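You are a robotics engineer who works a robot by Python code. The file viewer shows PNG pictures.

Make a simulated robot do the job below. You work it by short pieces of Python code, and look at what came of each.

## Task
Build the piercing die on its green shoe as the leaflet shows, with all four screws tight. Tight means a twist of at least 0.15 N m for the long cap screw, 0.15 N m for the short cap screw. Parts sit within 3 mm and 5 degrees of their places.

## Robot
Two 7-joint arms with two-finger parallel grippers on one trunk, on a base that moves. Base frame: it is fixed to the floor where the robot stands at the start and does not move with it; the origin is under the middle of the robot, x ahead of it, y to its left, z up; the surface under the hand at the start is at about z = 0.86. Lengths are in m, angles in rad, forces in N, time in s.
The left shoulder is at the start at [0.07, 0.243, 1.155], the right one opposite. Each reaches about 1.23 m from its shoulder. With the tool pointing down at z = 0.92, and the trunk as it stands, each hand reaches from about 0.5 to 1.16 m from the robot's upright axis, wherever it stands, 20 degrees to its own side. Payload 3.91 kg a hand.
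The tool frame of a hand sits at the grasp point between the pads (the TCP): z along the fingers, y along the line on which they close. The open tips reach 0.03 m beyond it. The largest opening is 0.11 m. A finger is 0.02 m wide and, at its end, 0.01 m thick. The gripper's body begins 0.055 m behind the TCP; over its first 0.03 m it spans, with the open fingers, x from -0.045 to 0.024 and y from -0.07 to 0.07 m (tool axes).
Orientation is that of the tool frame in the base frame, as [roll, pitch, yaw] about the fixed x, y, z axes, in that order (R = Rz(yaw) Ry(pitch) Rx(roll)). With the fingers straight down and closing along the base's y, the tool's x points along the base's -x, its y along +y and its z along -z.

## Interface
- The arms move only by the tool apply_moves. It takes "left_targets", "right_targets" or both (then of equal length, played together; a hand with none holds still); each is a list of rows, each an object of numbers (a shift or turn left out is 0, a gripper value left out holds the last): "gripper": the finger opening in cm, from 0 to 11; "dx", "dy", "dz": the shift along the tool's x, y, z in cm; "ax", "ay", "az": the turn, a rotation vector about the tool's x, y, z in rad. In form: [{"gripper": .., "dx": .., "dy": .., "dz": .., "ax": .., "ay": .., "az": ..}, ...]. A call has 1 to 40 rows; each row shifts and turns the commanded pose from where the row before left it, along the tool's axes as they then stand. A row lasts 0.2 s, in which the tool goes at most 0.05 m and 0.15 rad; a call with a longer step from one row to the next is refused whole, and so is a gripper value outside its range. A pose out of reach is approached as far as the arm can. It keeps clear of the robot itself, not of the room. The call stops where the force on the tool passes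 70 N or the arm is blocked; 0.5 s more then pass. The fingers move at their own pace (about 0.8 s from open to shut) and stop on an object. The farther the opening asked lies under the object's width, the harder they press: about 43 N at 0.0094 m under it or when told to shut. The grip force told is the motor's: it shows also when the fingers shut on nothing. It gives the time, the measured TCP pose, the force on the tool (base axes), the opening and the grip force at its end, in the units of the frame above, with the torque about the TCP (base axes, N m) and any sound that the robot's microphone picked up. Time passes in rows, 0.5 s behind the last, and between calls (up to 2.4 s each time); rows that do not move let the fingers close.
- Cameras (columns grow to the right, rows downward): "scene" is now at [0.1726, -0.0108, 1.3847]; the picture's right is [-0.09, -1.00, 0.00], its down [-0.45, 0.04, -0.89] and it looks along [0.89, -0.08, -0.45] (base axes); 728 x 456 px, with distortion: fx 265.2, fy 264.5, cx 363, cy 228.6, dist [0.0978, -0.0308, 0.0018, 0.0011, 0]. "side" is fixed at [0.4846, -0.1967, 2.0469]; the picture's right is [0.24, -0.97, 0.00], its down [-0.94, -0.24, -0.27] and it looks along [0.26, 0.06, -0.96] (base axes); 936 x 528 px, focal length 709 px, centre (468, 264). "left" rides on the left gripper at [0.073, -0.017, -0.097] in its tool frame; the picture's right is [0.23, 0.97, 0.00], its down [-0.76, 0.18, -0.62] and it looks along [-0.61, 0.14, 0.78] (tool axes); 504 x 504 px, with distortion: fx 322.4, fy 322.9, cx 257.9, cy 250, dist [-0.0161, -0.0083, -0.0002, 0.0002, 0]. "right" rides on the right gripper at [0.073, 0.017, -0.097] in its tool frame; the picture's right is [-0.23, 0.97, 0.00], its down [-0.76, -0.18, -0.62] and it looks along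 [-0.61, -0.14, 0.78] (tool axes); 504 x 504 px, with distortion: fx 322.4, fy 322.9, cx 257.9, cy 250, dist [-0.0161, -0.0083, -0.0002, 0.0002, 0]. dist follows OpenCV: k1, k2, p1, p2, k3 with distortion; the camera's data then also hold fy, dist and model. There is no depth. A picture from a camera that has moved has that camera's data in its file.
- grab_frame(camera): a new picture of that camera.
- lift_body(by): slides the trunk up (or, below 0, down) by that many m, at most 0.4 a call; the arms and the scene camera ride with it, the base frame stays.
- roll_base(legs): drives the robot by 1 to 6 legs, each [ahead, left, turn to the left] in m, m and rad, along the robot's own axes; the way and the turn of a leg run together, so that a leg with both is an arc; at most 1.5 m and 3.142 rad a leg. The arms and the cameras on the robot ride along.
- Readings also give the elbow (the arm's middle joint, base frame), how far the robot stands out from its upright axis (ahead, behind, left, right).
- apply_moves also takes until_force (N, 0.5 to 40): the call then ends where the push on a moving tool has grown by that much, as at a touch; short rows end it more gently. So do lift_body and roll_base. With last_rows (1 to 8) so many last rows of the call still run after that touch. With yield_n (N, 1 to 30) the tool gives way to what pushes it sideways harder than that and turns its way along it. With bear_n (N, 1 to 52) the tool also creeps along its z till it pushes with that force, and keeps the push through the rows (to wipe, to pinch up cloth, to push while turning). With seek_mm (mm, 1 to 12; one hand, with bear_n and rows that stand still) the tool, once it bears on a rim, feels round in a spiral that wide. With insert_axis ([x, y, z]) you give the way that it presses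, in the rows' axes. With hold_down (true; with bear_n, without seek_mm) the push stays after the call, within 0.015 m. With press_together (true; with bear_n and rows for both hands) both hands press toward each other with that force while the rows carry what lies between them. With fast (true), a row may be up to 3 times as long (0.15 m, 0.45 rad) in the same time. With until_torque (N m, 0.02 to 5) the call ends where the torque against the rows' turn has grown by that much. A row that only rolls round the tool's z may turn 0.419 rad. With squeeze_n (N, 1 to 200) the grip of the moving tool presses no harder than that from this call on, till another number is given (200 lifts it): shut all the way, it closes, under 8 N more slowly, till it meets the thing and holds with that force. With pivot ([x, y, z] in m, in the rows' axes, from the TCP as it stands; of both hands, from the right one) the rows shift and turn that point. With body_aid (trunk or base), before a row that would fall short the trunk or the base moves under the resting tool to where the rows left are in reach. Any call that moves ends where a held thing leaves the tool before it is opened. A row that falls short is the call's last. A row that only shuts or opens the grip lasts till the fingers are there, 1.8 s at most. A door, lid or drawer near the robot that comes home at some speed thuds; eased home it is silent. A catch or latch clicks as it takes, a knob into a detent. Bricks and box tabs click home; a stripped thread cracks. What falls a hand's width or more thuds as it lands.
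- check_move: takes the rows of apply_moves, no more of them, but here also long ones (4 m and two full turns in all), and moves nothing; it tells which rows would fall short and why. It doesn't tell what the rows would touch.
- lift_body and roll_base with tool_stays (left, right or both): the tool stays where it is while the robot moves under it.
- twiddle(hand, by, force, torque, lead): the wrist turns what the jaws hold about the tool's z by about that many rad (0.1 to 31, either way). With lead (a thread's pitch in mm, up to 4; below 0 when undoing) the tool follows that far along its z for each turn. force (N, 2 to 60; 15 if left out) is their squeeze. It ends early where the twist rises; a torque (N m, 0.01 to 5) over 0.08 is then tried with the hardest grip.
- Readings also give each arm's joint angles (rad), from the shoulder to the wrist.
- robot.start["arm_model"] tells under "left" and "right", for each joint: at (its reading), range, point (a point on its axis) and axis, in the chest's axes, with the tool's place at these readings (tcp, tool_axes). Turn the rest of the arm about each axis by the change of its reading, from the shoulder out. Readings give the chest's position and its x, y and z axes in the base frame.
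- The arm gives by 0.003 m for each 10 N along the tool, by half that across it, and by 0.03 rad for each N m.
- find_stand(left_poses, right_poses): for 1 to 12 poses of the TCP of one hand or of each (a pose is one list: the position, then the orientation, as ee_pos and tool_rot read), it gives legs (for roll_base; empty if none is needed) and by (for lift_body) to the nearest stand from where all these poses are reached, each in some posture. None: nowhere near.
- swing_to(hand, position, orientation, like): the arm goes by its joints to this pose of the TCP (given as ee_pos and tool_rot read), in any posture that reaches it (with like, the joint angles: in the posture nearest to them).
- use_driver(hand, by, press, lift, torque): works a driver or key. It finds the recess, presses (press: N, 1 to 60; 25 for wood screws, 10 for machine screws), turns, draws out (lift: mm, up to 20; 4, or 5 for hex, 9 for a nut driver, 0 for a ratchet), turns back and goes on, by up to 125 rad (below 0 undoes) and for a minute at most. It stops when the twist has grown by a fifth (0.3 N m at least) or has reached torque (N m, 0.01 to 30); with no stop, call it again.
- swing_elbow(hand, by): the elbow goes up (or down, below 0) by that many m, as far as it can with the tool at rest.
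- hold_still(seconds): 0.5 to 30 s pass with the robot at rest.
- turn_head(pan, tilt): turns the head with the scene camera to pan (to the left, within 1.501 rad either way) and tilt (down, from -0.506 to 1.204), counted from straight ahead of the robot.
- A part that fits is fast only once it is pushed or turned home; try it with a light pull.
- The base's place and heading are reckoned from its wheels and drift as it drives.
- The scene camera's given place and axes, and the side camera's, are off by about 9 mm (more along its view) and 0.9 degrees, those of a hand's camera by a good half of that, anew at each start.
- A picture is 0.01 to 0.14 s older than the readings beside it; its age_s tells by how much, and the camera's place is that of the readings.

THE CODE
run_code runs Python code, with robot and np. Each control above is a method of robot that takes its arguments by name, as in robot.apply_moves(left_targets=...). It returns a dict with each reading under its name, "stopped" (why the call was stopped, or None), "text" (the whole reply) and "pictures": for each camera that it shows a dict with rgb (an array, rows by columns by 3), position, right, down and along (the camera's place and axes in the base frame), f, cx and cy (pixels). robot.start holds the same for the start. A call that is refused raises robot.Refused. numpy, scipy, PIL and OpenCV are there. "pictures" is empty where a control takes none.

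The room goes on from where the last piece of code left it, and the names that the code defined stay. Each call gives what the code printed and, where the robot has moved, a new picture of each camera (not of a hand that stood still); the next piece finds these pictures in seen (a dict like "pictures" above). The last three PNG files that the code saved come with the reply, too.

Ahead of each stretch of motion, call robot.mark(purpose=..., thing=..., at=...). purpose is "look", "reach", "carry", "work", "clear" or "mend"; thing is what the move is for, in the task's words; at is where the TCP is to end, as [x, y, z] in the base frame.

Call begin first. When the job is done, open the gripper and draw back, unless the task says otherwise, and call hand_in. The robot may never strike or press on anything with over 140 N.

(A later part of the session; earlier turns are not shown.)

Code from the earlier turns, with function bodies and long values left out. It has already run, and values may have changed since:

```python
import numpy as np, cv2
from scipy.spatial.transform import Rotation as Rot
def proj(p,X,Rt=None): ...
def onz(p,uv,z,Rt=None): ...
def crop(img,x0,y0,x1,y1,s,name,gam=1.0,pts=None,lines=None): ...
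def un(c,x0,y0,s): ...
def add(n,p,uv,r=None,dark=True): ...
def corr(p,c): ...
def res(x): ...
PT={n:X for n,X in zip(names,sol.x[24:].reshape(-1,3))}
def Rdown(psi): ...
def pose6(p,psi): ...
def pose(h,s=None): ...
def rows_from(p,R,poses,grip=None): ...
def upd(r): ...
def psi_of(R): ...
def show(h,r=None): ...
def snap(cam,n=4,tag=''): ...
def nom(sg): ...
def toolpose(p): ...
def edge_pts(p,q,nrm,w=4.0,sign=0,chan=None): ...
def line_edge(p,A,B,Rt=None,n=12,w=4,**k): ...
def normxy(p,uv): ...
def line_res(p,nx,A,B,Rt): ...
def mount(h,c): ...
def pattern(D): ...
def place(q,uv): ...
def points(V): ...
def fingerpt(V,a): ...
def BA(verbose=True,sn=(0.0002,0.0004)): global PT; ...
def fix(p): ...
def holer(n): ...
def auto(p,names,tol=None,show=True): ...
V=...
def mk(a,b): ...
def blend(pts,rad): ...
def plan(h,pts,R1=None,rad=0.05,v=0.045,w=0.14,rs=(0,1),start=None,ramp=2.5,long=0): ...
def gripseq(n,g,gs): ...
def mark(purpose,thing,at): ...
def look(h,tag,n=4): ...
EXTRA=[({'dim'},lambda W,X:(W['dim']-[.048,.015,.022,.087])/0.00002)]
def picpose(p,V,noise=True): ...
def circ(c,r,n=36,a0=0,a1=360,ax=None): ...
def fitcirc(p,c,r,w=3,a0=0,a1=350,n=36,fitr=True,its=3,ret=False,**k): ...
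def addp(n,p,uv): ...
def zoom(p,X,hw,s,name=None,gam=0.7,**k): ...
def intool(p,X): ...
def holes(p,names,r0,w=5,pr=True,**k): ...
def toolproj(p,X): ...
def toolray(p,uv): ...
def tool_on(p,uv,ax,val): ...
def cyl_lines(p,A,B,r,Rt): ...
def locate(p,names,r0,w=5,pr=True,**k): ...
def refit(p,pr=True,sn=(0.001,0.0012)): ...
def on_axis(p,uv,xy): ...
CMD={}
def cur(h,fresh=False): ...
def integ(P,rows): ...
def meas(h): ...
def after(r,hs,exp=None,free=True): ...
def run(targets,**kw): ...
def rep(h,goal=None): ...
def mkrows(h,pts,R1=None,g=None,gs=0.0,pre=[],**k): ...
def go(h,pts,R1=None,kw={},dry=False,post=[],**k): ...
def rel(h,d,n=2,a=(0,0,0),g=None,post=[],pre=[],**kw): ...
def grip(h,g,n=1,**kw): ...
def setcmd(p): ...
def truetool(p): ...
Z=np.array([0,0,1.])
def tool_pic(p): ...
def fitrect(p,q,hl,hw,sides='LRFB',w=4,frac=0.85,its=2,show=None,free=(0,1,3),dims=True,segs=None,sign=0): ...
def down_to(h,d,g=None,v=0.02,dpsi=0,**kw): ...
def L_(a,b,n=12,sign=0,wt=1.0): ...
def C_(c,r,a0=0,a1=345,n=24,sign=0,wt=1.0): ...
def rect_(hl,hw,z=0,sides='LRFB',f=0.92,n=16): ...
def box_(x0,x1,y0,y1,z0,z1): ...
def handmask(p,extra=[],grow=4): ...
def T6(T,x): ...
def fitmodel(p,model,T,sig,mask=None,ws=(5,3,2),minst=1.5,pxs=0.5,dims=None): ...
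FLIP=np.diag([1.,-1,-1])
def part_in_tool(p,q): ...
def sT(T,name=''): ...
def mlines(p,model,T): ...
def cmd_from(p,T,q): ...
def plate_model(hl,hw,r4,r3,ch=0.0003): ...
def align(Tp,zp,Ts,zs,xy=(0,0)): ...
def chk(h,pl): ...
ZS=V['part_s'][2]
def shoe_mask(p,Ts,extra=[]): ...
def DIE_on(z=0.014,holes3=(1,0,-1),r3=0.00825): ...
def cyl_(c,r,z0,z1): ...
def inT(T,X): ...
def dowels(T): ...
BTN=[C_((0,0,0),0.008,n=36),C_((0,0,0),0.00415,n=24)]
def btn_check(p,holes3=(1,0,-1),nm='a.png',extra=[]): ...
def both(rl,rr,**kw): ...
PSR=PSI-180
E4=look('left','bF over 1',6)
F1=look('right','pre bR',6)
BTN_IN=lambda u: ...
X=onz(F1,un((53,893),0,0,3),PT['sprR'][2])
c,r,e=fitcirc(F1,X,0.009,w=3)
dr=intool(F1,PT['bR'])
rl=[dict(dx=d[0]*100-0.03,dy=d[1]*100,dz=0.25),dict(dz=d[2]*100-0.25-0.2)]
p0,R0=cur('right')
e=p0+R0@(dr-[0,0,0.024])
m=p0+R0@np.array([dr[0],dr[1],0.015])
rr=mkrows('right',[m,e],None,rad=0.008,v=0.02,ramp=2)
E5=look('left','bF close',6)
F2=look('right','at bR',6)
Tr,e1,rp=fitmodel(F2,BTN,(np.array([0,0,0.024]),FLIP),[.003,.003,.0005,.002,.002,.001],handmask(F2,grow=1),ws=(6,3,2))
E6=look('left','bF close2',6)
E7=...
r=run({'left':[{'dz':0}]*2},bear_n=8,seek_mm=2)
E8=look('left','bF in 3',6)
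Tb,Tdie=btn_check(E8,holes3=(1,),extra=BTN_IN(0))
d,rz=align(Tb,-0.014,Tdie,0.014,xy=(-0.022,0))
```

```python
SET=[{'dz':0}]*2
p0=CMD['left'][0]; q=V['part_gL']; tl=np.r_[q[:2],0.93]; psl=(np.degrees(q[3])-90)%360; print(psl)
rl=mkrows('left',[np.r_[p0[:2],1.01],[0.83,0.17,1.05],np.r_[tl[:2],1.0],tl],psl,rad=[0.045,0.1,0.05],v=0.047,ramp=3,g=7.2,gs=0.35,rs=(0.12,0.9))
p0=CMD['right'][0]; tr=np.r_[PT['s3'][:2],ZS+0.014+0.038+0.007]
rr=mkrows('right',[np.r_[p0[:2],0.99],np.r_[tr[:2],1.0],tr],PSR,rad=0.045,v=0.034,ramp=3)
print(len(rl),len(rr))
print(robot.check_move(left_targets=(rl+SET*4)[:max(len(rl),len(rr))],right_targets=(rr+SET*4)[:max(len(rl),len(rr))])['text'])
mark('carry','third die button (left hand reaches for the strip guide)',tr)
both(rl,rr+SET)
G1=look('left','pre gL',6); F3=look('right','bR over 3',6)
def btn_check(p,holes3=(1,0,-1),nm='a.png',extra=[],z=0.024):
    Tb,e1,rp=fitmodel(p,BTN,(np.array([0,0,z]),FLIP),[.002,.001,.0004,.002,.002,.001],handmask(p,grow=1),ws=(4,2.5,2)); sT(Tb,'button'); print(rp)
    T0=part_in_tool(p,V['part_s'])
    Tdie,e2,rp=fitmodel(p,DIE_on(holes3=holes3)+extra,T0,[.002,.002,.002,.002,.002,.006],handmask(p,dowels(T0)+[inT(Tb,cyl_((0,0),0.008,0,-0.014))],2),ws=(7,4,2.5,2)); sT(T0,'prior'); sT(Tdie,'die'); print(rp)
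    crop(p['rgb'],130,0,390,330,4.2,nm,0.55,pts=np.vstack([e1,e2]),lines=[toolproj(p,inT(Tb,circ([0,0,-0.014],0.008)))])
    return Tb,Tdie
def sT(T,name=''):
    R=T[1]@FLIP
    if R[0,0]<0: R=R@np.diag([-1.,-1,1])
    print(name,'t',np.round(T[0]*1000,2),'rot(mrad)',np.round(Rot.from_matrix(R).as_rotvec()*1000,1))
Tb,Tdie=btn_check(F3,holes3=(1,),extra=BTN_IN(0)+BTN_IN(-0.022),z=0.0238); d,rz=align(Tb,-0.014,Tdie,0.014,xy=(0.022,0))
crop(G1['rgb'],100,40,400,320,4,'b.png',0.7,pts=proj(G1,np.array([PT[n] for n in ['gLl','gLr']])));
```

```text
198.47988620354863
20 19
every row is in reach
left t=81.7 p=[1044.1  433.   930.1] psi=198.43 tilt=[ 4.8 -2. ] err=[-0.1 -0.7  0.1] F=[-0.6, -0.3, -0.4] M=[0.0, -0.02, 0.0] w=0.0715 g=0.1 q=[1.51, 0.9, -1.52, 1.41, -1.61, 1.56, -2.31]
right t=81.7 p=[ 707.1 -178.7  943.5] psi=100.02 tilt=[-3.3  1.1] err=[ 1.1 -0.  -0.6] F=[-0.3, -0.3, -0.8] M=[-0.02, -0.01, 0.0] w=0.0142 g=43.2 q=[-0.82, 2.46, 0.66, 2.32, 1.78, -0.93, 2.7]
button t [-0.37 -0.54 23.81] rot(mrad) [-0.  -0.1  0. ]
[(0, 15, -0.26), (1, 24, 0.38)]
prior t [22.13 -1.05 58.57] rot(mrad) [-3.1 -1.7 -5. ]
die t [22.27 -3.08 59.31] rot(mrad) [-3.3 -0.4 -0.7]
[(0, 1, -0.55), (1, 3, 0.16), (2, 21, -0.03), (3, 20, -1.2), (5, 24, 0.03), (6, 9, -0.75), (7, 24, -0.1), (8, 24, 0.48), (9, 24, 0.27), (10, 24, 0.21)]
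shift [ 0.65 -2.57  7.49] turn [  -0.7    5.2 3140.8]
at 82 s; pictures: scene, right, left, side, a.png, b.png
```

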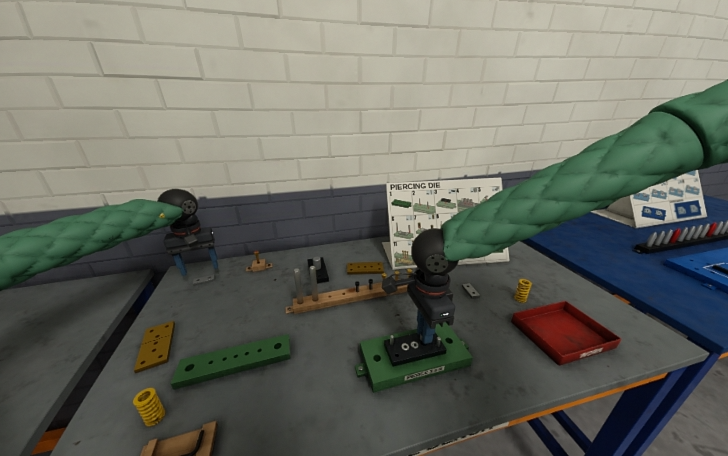

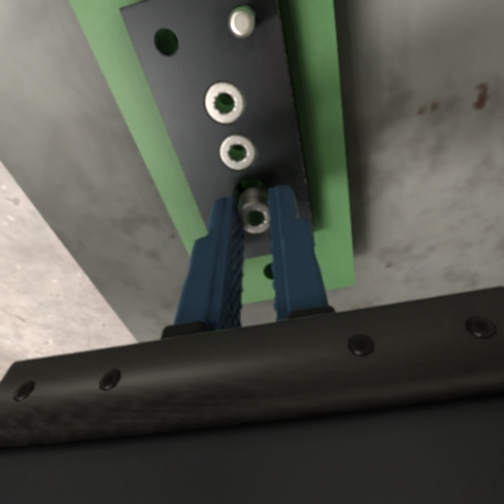

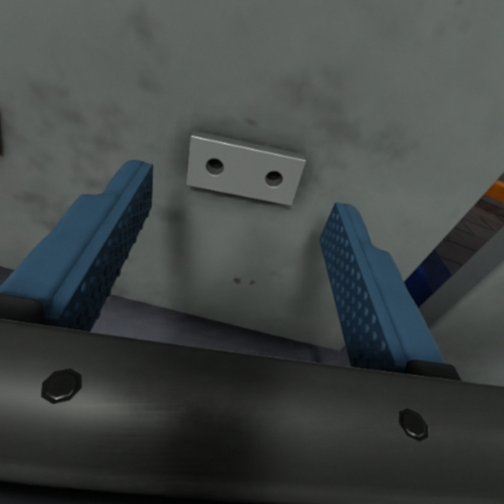

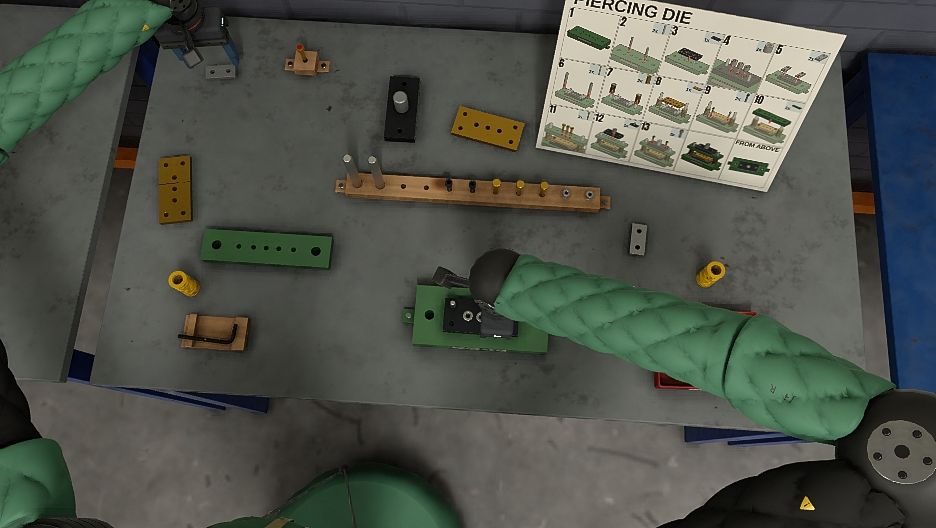

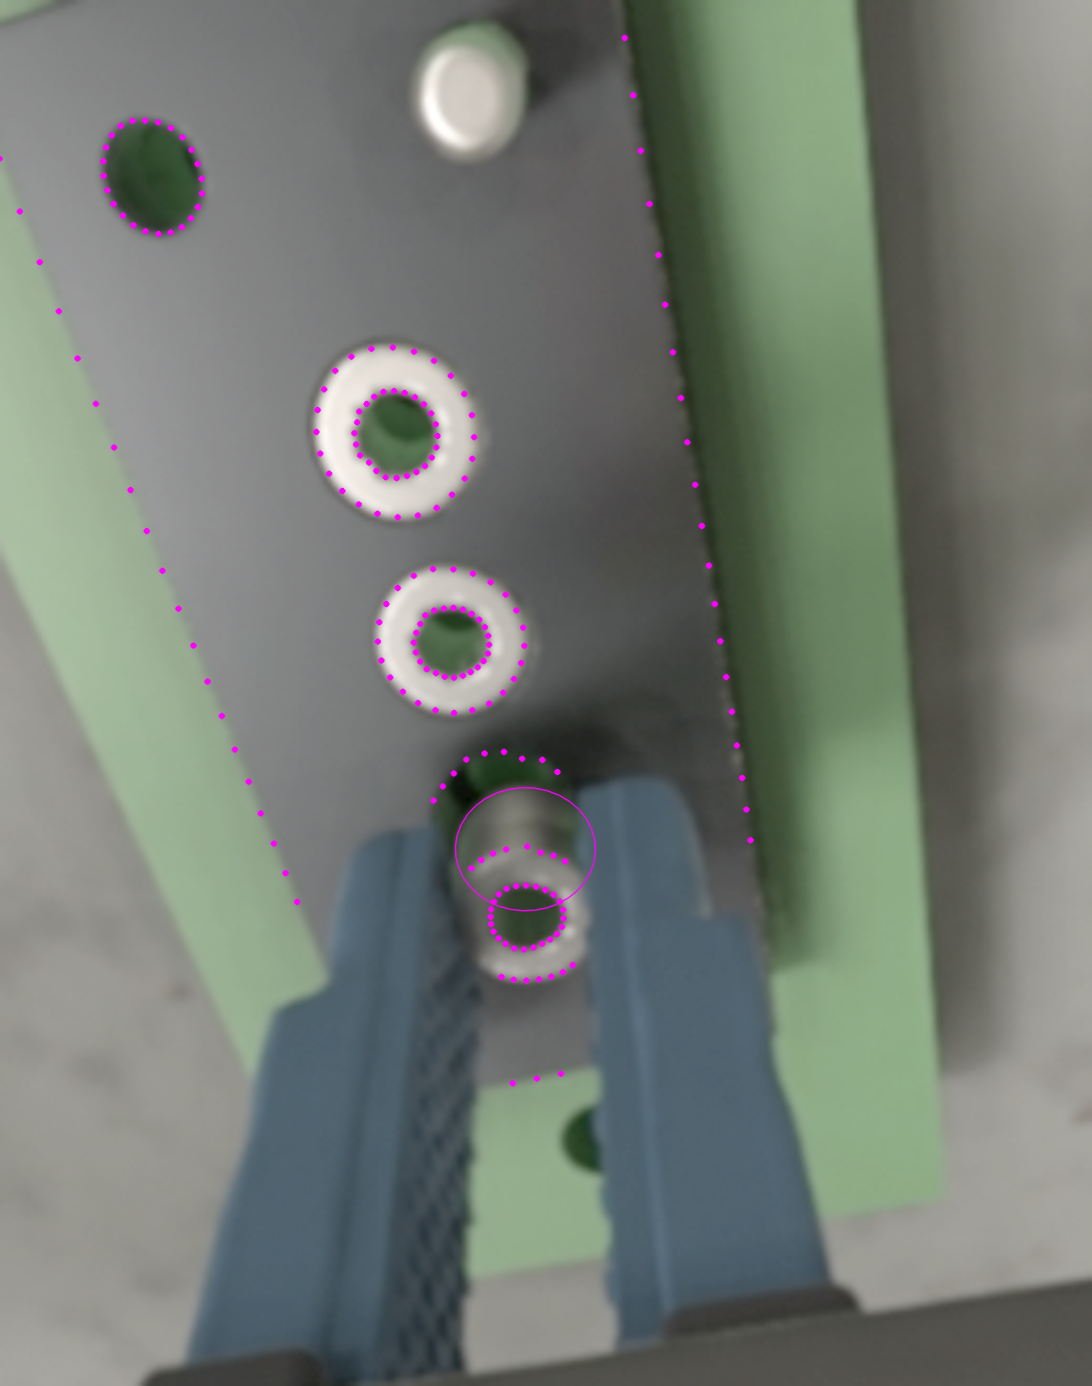

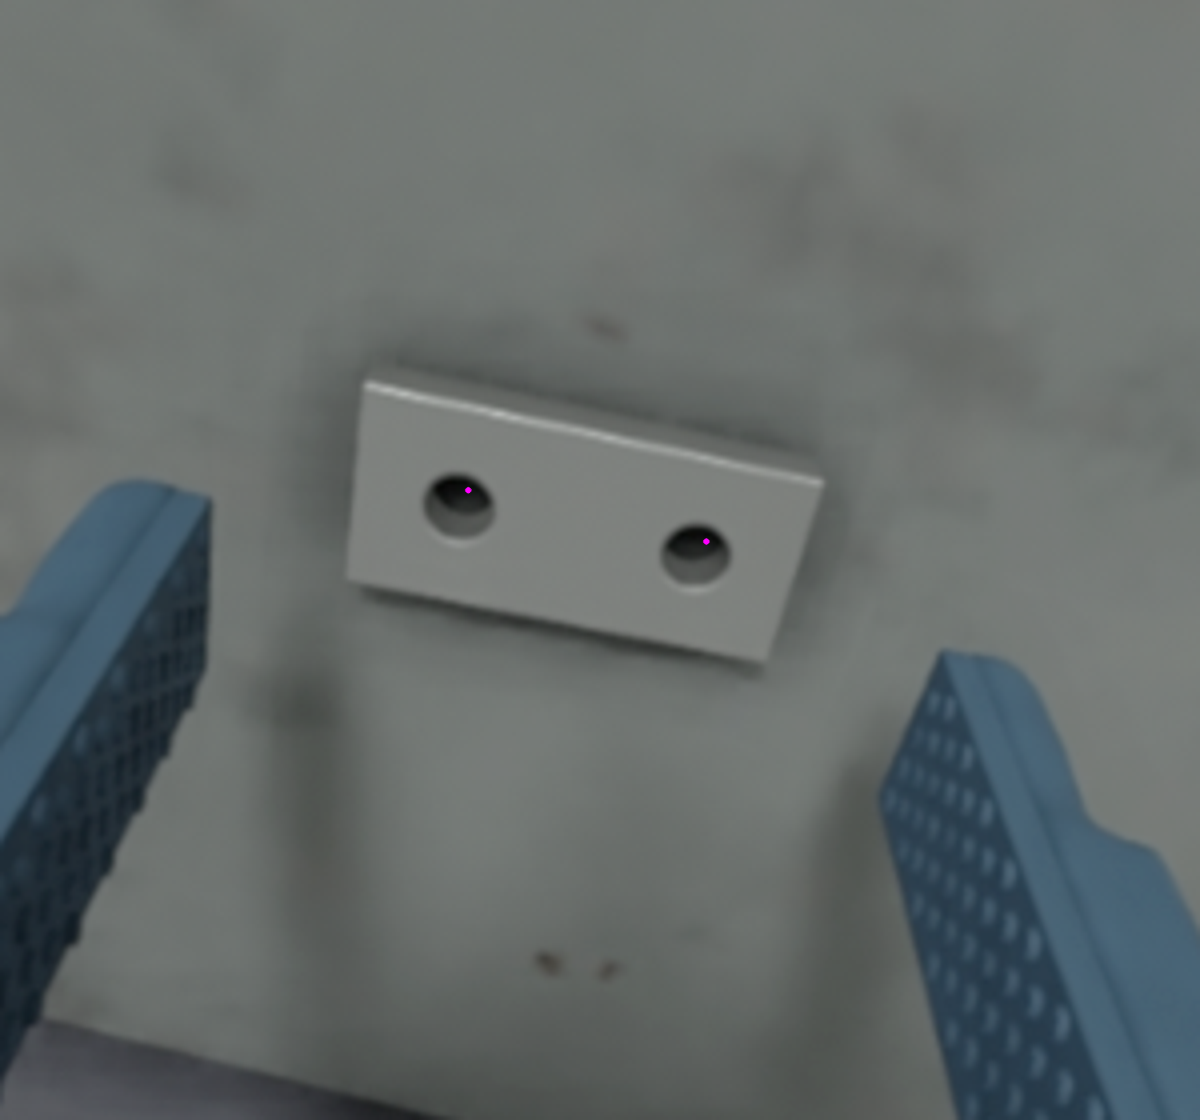

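```python
cmd_from(F3,Tdie,V['part_s'])
mark('work','third die button',np.r_[PT['s3'][:2],ZS+0.046])
z0=CMD['right'][0][2]
r=rel('right',[0,0,d[2]+0.0058-0.005],3,pre=[dict(dx=d[0]*100,dy=d[1]*95,dz=0.3),dict(dz=0.2),dict(dz=0)],until_force=6)
F4=look('right','bR in',6); Tb,Tdie=btn_check(F4,holes3=(),extra=BTN_IN(0)+BTN_IN(-0.022),z=0.0238); d,rz=align(Tb,-0.014,Tdie,0.014,xy=(0.022,0)); cmd_from(F4,Tdie,V['part_s'])
if d[2]>-0.003:
    r=run({'right':[{'dz':0}]*2},bear_n=8,seek_mm=2)
    F5=look('right','bR in 2',6); Tb,Tdie=btn_check(F5,holes3=(),extra=BTN_IN(0)+BTN_IN(-0.022),z=0.0238); d,rz=align(Tb,-0.014,Tdie,0.014,xy=(0.022,0)); cmd_from(F5,Tdie,V['part_s'])
```

```text
cmd fix [2.81 0.31 0.42] tilt [-3.3 -0.2] psi 100.26
  >> stopped in row 6 (right hand): the force on the tool changed by as much as was asked; the commanded pose now lies on the row's line, as far along as the tool got
right t=83.4 p=[ 705.4 -177.9  935.6] psi=99.94 tilt=[-4.8 -0.9] err=[-1.2  0.3  4.6] F=[-0.3, -0.6, 1.7] M=[0.04, -0.01, -0.01] w=0.0138 g=42.6 q=[-0.87, 2.43, 0.7, 2.32, 1.74, -0.97, 2.72]
button t [-1.07 -0.8  24.17] rot(mrad) [-0.1  0.6  0. ]
[(0, 15, 0.41), (1, 21, 0.64)]
prior t [21.16  0.47 50.59] rot(mrad) [-4.9  0.1 -6.4]
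die t [21.01 -1.06 50.53] rot(mrad) [-5.3  1.6 -0.1]
[(0, 3, -0.22), (1, 2, 0.24), (2, 20, 0.02), (3, 19, -1.25), (5, 24, 0.08), (6, 24, -0.01), (7, 24, 0.44), (8, 24, 0.25), (9, 24, 0.24)]
shift [ 0.04 -0.34 -1.61] turn [   3.5    8.5 3141.5]
cmd fix [ 0.38  0.79 -0.04] tilt [-4.9 -2.5] psi 100.30
  >> left_mean force: [-0.07, -0.03, -0.03] | right_mean force: [-1.22, -0.11, 7.25] | the right tool went since the first touch: [0.0004, -0.0033, -0.0044] | stopped in row 2 (right hand): it sank and bears again, or is held from two sides; the commanded pose is now the measured one
right t=91.2 p=[ 706.6 -180.   930.9] psi=100.60 tilt=[0.8 9.7] err=[-0.4 -2.6 -4.6] F=[0.8, 2.5, 0.3] M=[0.06, 0.01, -0.02] w=0.0138 g=43.0 q=[-0.87, 2.43, 0.69, 2.32, 1.74, -0.95, 2.71]
button t [-1.22 -0.8  24.17] rot(mrad) [-0.1  0.6  0. ]
[(0, 15, 0.47), (1, 21, 0.66)]
prior t [22.99 -0.46 46.2 ] rot(mrad) [ 2.5 -9.4  5.1]
die t [23.27 -0.07 46.42] rot(mrad) [  1.7 -10.9  -1.3]
[(1, 3, -0.21), (2, 20, 0.09), (3, 18, -1.18), (5, 24, 0.2), (6, 24, -0.16), (7, 24, 0.24), (8, 24, 0.2), (9, 24, 0.26)]
shift [ 2.63  0.78 -5.99] turn [ -16.    -2.5 3140.2]
cmd fix [-0.43 -0.43  0.18] tilt [-0.3 11. ] psi 100.23
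at 91 s; pictures: scene, right, side, a.png
```

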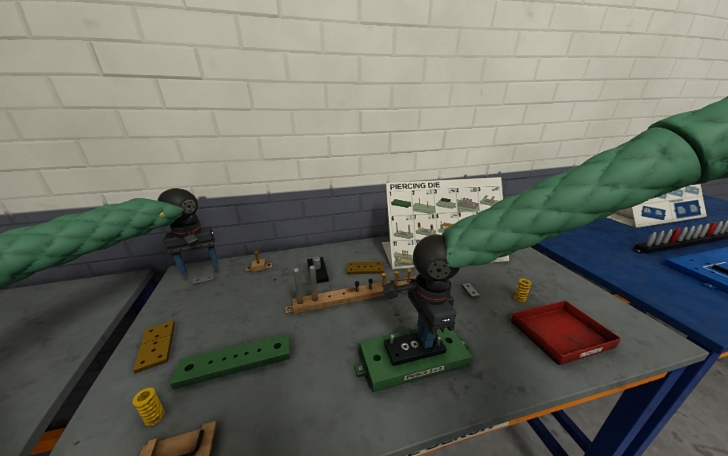

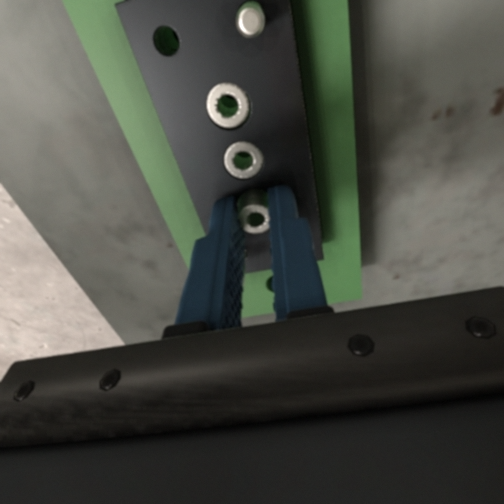

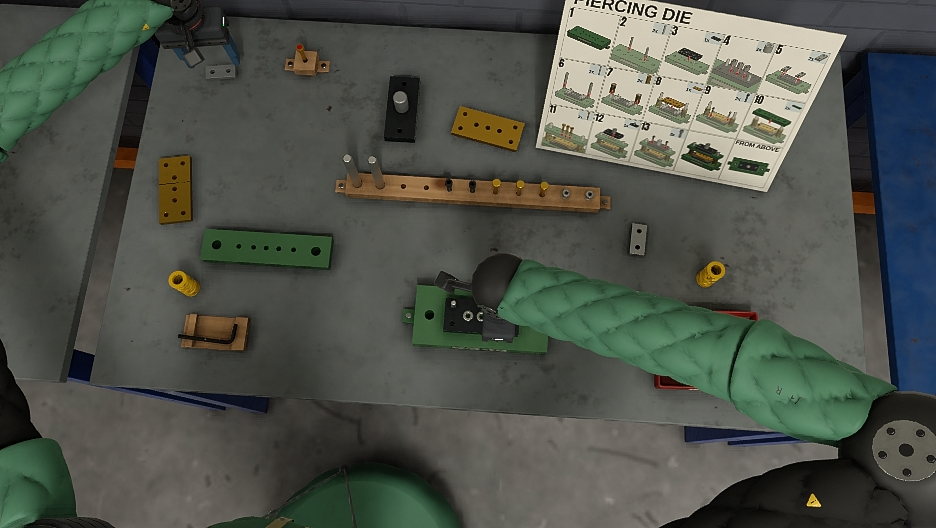

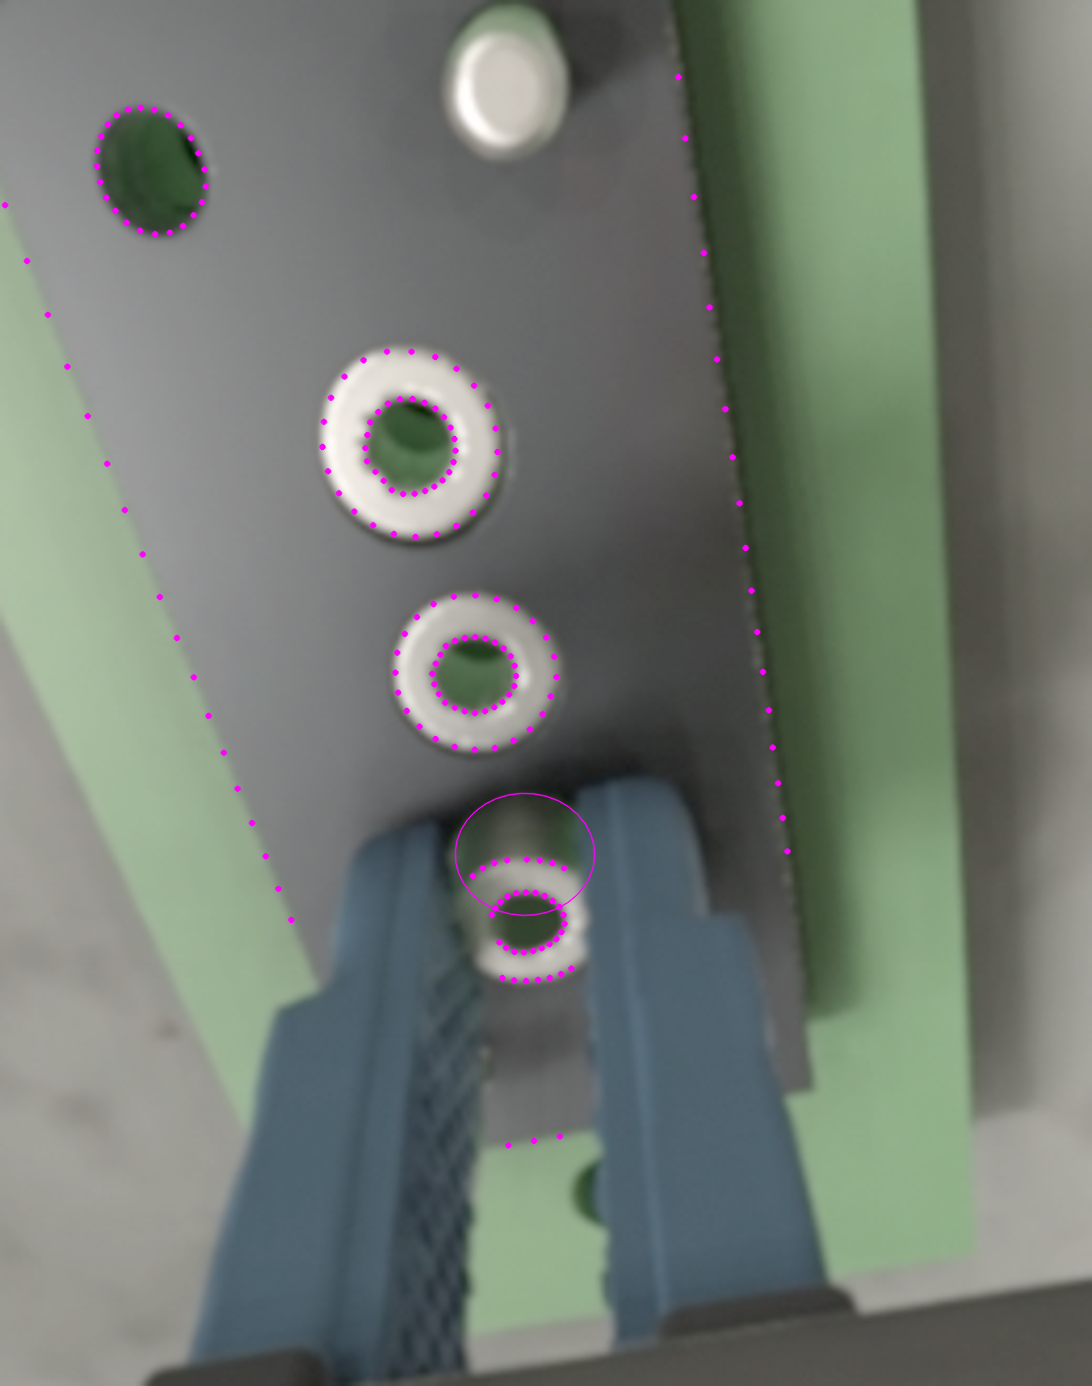

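```python
crop(F5['rgb'],225,170,290,245,12,'b.png',0.7)
mark('clear','third die button',CMD['right'][0])
run({'right':[{'gripper':2.2}]})
F6=look('right','bR released',6)
crop(F6['rgb'],180,90,340,290,5,'a.png',0.7);
```

```text
>> left_mean force: [0.15, 0.05, 0.06] | right_mean force: [-0.25, -0.17, 0.66]
right t=91.8 p=[ 705.7 -180.6  929.7] psi=100.65 tilt=[-1.5  6.5] err=[-0.5 -0.2 -1.4] F=[0.0, 1.5, -0.7] M=[0.01, 0.04, 0.01] w=0.0221 g=0.1 q=[-0.87, 2.43, 0.69, 2.32, 1.74, -0.96, 2.71]
at 92 s; pictures: scene, right, side, b.png, a.png
```

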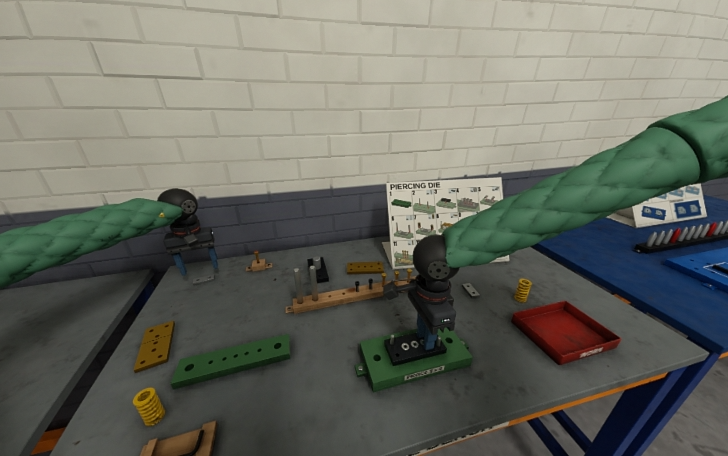

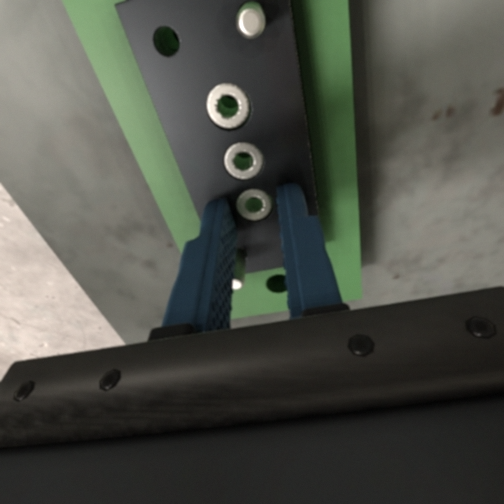

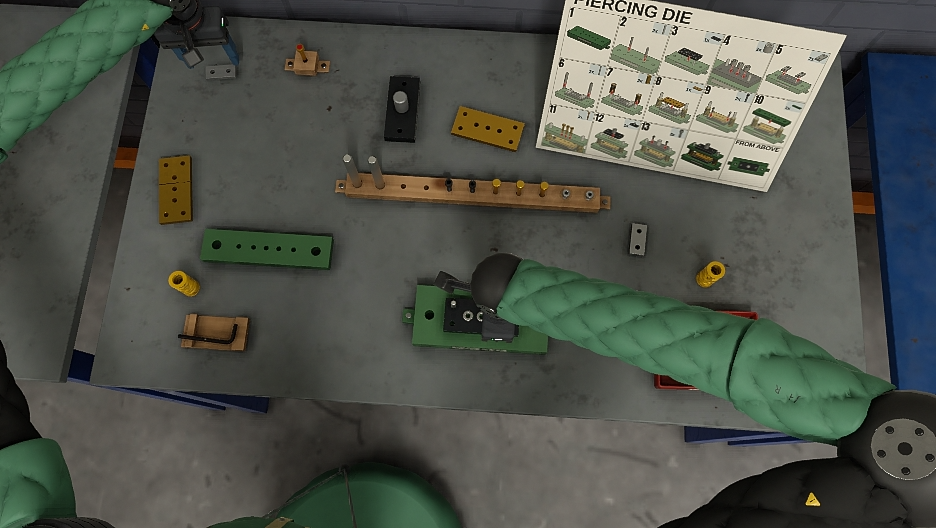

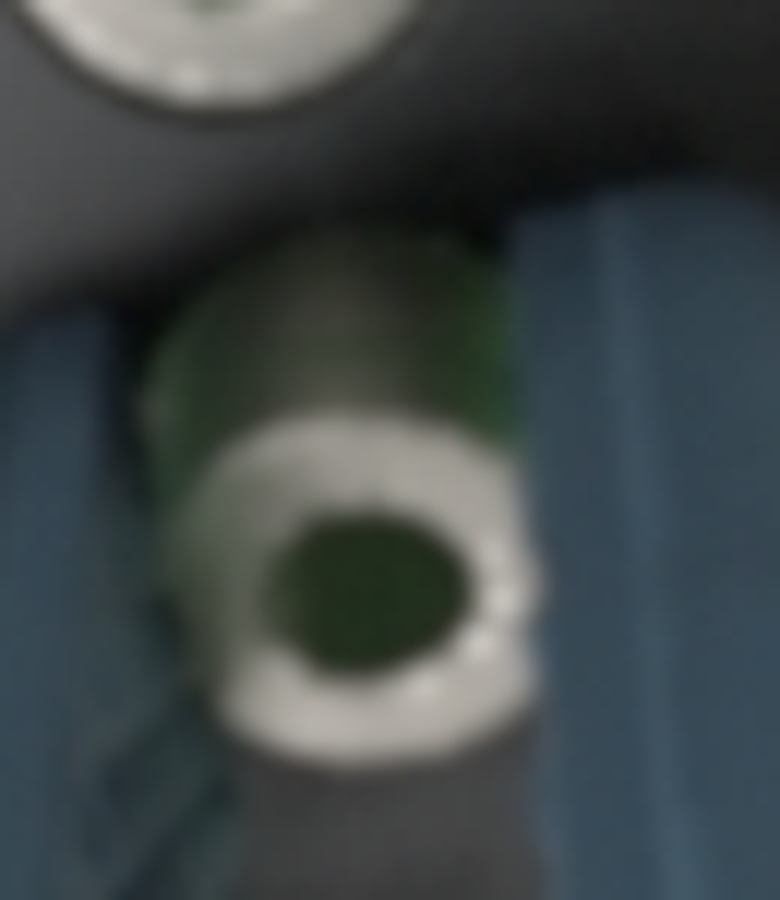

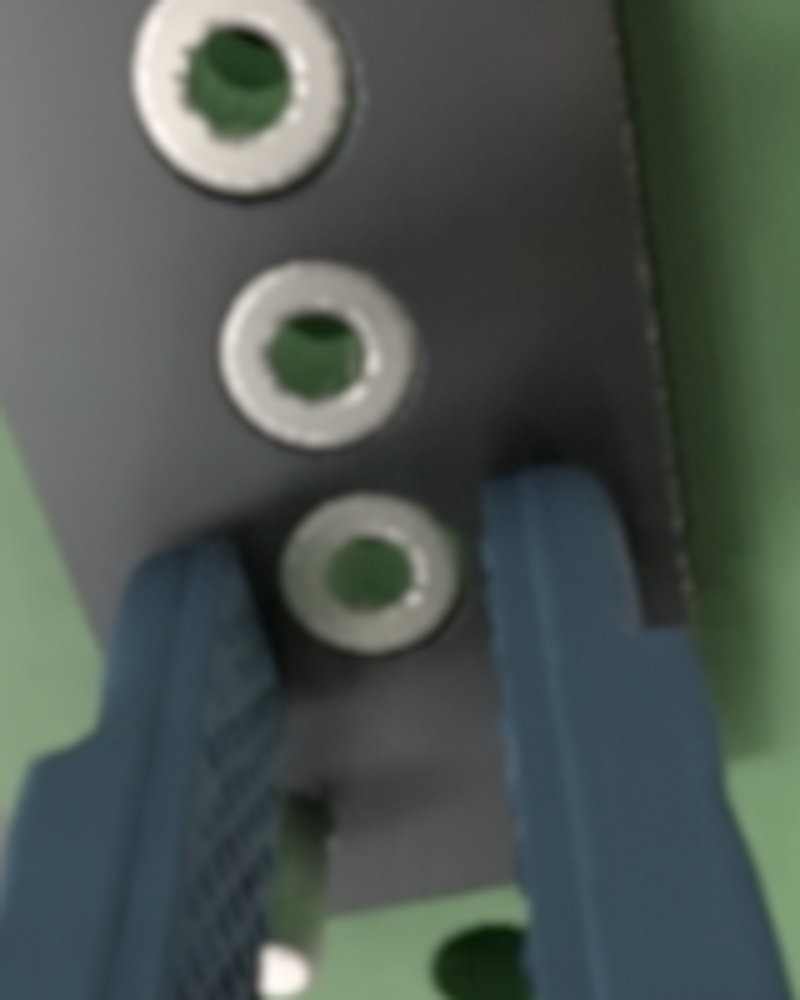

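```python
for n,uv in(('gLr',(460,507)),('gLl',(696,556))):
    X=onz(G1,un(uv,100,40,4),PT[n][2]); c,r,e=fitcirc(G1,X,0.0045,w=2.5); print(n,c,r,e); addp(n,G1,proj(G1,c)[0])
BA(0,sn=(0.001,0.0012)); refit(G1); setcmd(G1); print(V['mleft'],V['part_gL'],np.degrees(V['part_gL'][3]))
x,e,ep=fitrect(G1,V['part_gL'],0.028,0.013,w=4); print(x,e,np.degrees(x[3]))
print(intool(G1,x[:3]),psi_of(truetool(G1)[1]))
q=x[:4]
crop(G1['rgb'],170,110,330,230,8,'b.png',0.7,pts=ep,lines=[proj(G1,np.array([place(q,(a*x[4],b*x[5],-z)) for a,b in((1,1),(1,-1),(-1,-1),(-1,1),(1,1))])) for z in(0.008,)]);
```

```text
gLr [1.0516 0.4195 0.865 ] 0.004222676046178156 0.06454359269052735
gLl [1.0419 0.4479 0.865 ] 0.004204375110669086 0.08535612126102807
pic 43 shift [-1.54  0.05 -0.34  0.03  0.37  0.02] res {'gLl': [0.0, 0.0], 'gLr': [-0.0, -0.1]}
cmd fix [-1.65 -0.38 -0.29]
[ 0.0064 -0.0014  0.0147  0.0027 -0.0013  0.003 ] [ 1.045   0.4337  0.8649 -1.242 ] -71.16209373461835
[ 1.0449  0.4337  0.8649 -1.2398  0.0278  0.013 ] 0.05266345568822482 -71.03245113577778
[-0.0022  0.0001  0.0649] 198.42682715428145
at 92 s; pictures: b.png
```

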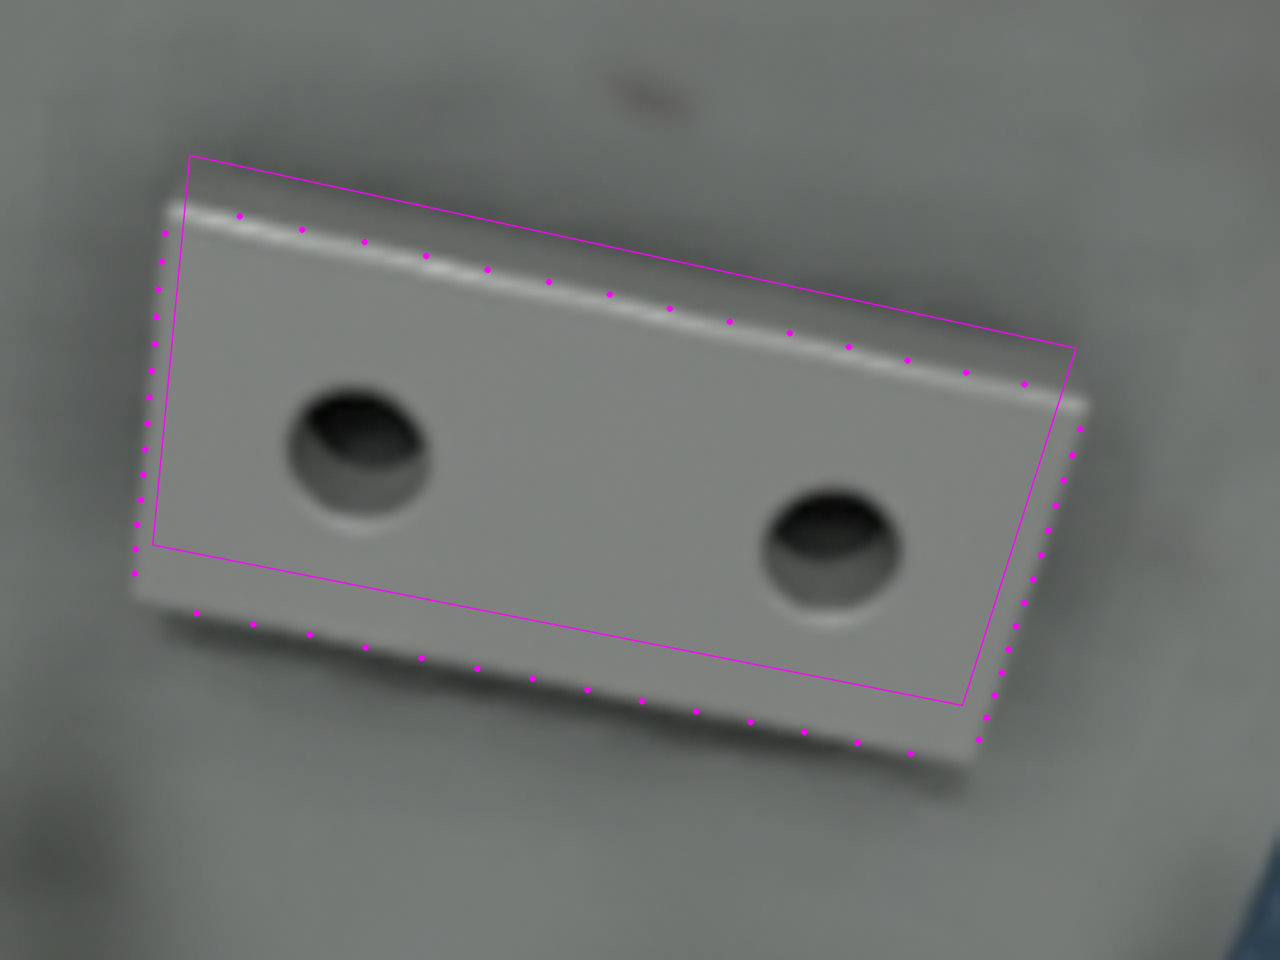

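```python
def down_rows(h,d,g=None,v=0.02,dpsi=0):
    p0,R0=cur(h); e=p0+R0@np.array(d); m=p0+R0@np.array([d[0],d[1],d[2]*0.5])
    R1=Rot.from_rotvec([0,0,np.radians(dpsi)]).as_matrix()@R0
    return mkrows(h,[m,e],R1,rad=abs(d[2])*0.3,v=v,ramp=2,rs=(0,0.7))+([{'dz':0},{'dz':0},{'gripper':g}] if g is not None else [])
d=intool(G1,x[:3])
rl=down_rows('left',[d[0],d[1],d[2]-0.0245],g=0,dpsi=0.5)
CMD['right']=(CMD['right'][0],meas('right')[1])
p0=CMD['right'][0]; q=V['part_gR']; tr=np.r_[q[:2],0.93]; psr=(np.degrees(q[3])+90)%360; print(psr)
rr=mkrows('right',[np.r_[p0[:2],0.985],np.r_[tr[:2],0.99],tr],psr,rad=0.04,v=0.04,ramp=3,g=7.2,gs=0.35,rs=(0.12,0.9))
print(len(rl),len(rr))
mark('reach','strip guides',V['part_gL'][:3]+0.0245*Z)
both(rl,rr+SET)
G2=look('left','held gL',6); H1=look('right','pre gR',6)
GUIDE=rect_(0.0128,0.0278,n=16)+[C_((0,s*0.015,0),0.0043,wt=0.7) for s in(1,-1)]
GUIDE=[L_((.0128,-.024,0),(.0128,.024,0),20),L_((-.0128,-.024,0),(-.0128,.024,0),20),L_((-.011,.0278,0),(.011,.0278,0),8),L_((-.011,-.0278,0),(.011,-.0278,0),8)]+[C_((0,s*0.015,0),0.0043,wt=0.7) for s in(1,-1)]
Tg,e1,rp=fitmodel(G2,GUIDE,(np.array([0,0,0.0245]),FLIP),[.003,.001,.002,.005,.01,.01],handmask(G2,grow=2)); sT(Tg,'guide'); print(rp)
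crop(G2['rgb'],130,130,370,280,5,'a.png',0.7,pts=e1)
crop(H1['rgb'],100,40,400,320,4,'b.png',0.9,pts=proj(H1,np.array([PT[n] for n in ['gRb','gRf']])));
```

```text
94.90764308436003
8 13
  >> left_mean force: [0.25, -0.22, 0.01] | right_mean force: [0.04, -0.06, -0.04]
left t=95.4 p=[1045.5  434.2  891.1] psi=199.02 tilt=[ 3.5 -2.4] err=[0.8 0.4 1.7] F=[-0.2, -0.6, 0.7] M=[0.06, -0.03, -0.03] w=0.0556 g=43.6 q=[1.48, 0.9, -1.55, 1.4, -1.62, 1.5, -2.31]
right t=95.4 p=[ 909.7 -390.2  929.5] psi=94.90 tilt=[0.1 1.5] err=[ 0.2 -1.1 -0.5] F=[0.3, 0.8, 0.0] M=[0.02, -0.06, -0.03] w=0.0714 g=0.0 q=[-0.93, 2.26, 0.63, 1.82, 1.89, -1.09, 2.15]
guide t [ 0.46  0.11 25.19] rot(mrad) [  0.2 -15.7   1.9]
[(0, 20, -0.13), (1, 20, 0.07), (4, 24, 0.38), (5, 24, 0.31)]
at 95 s; pictures: scene, right, left, side, a.png, b.png
```

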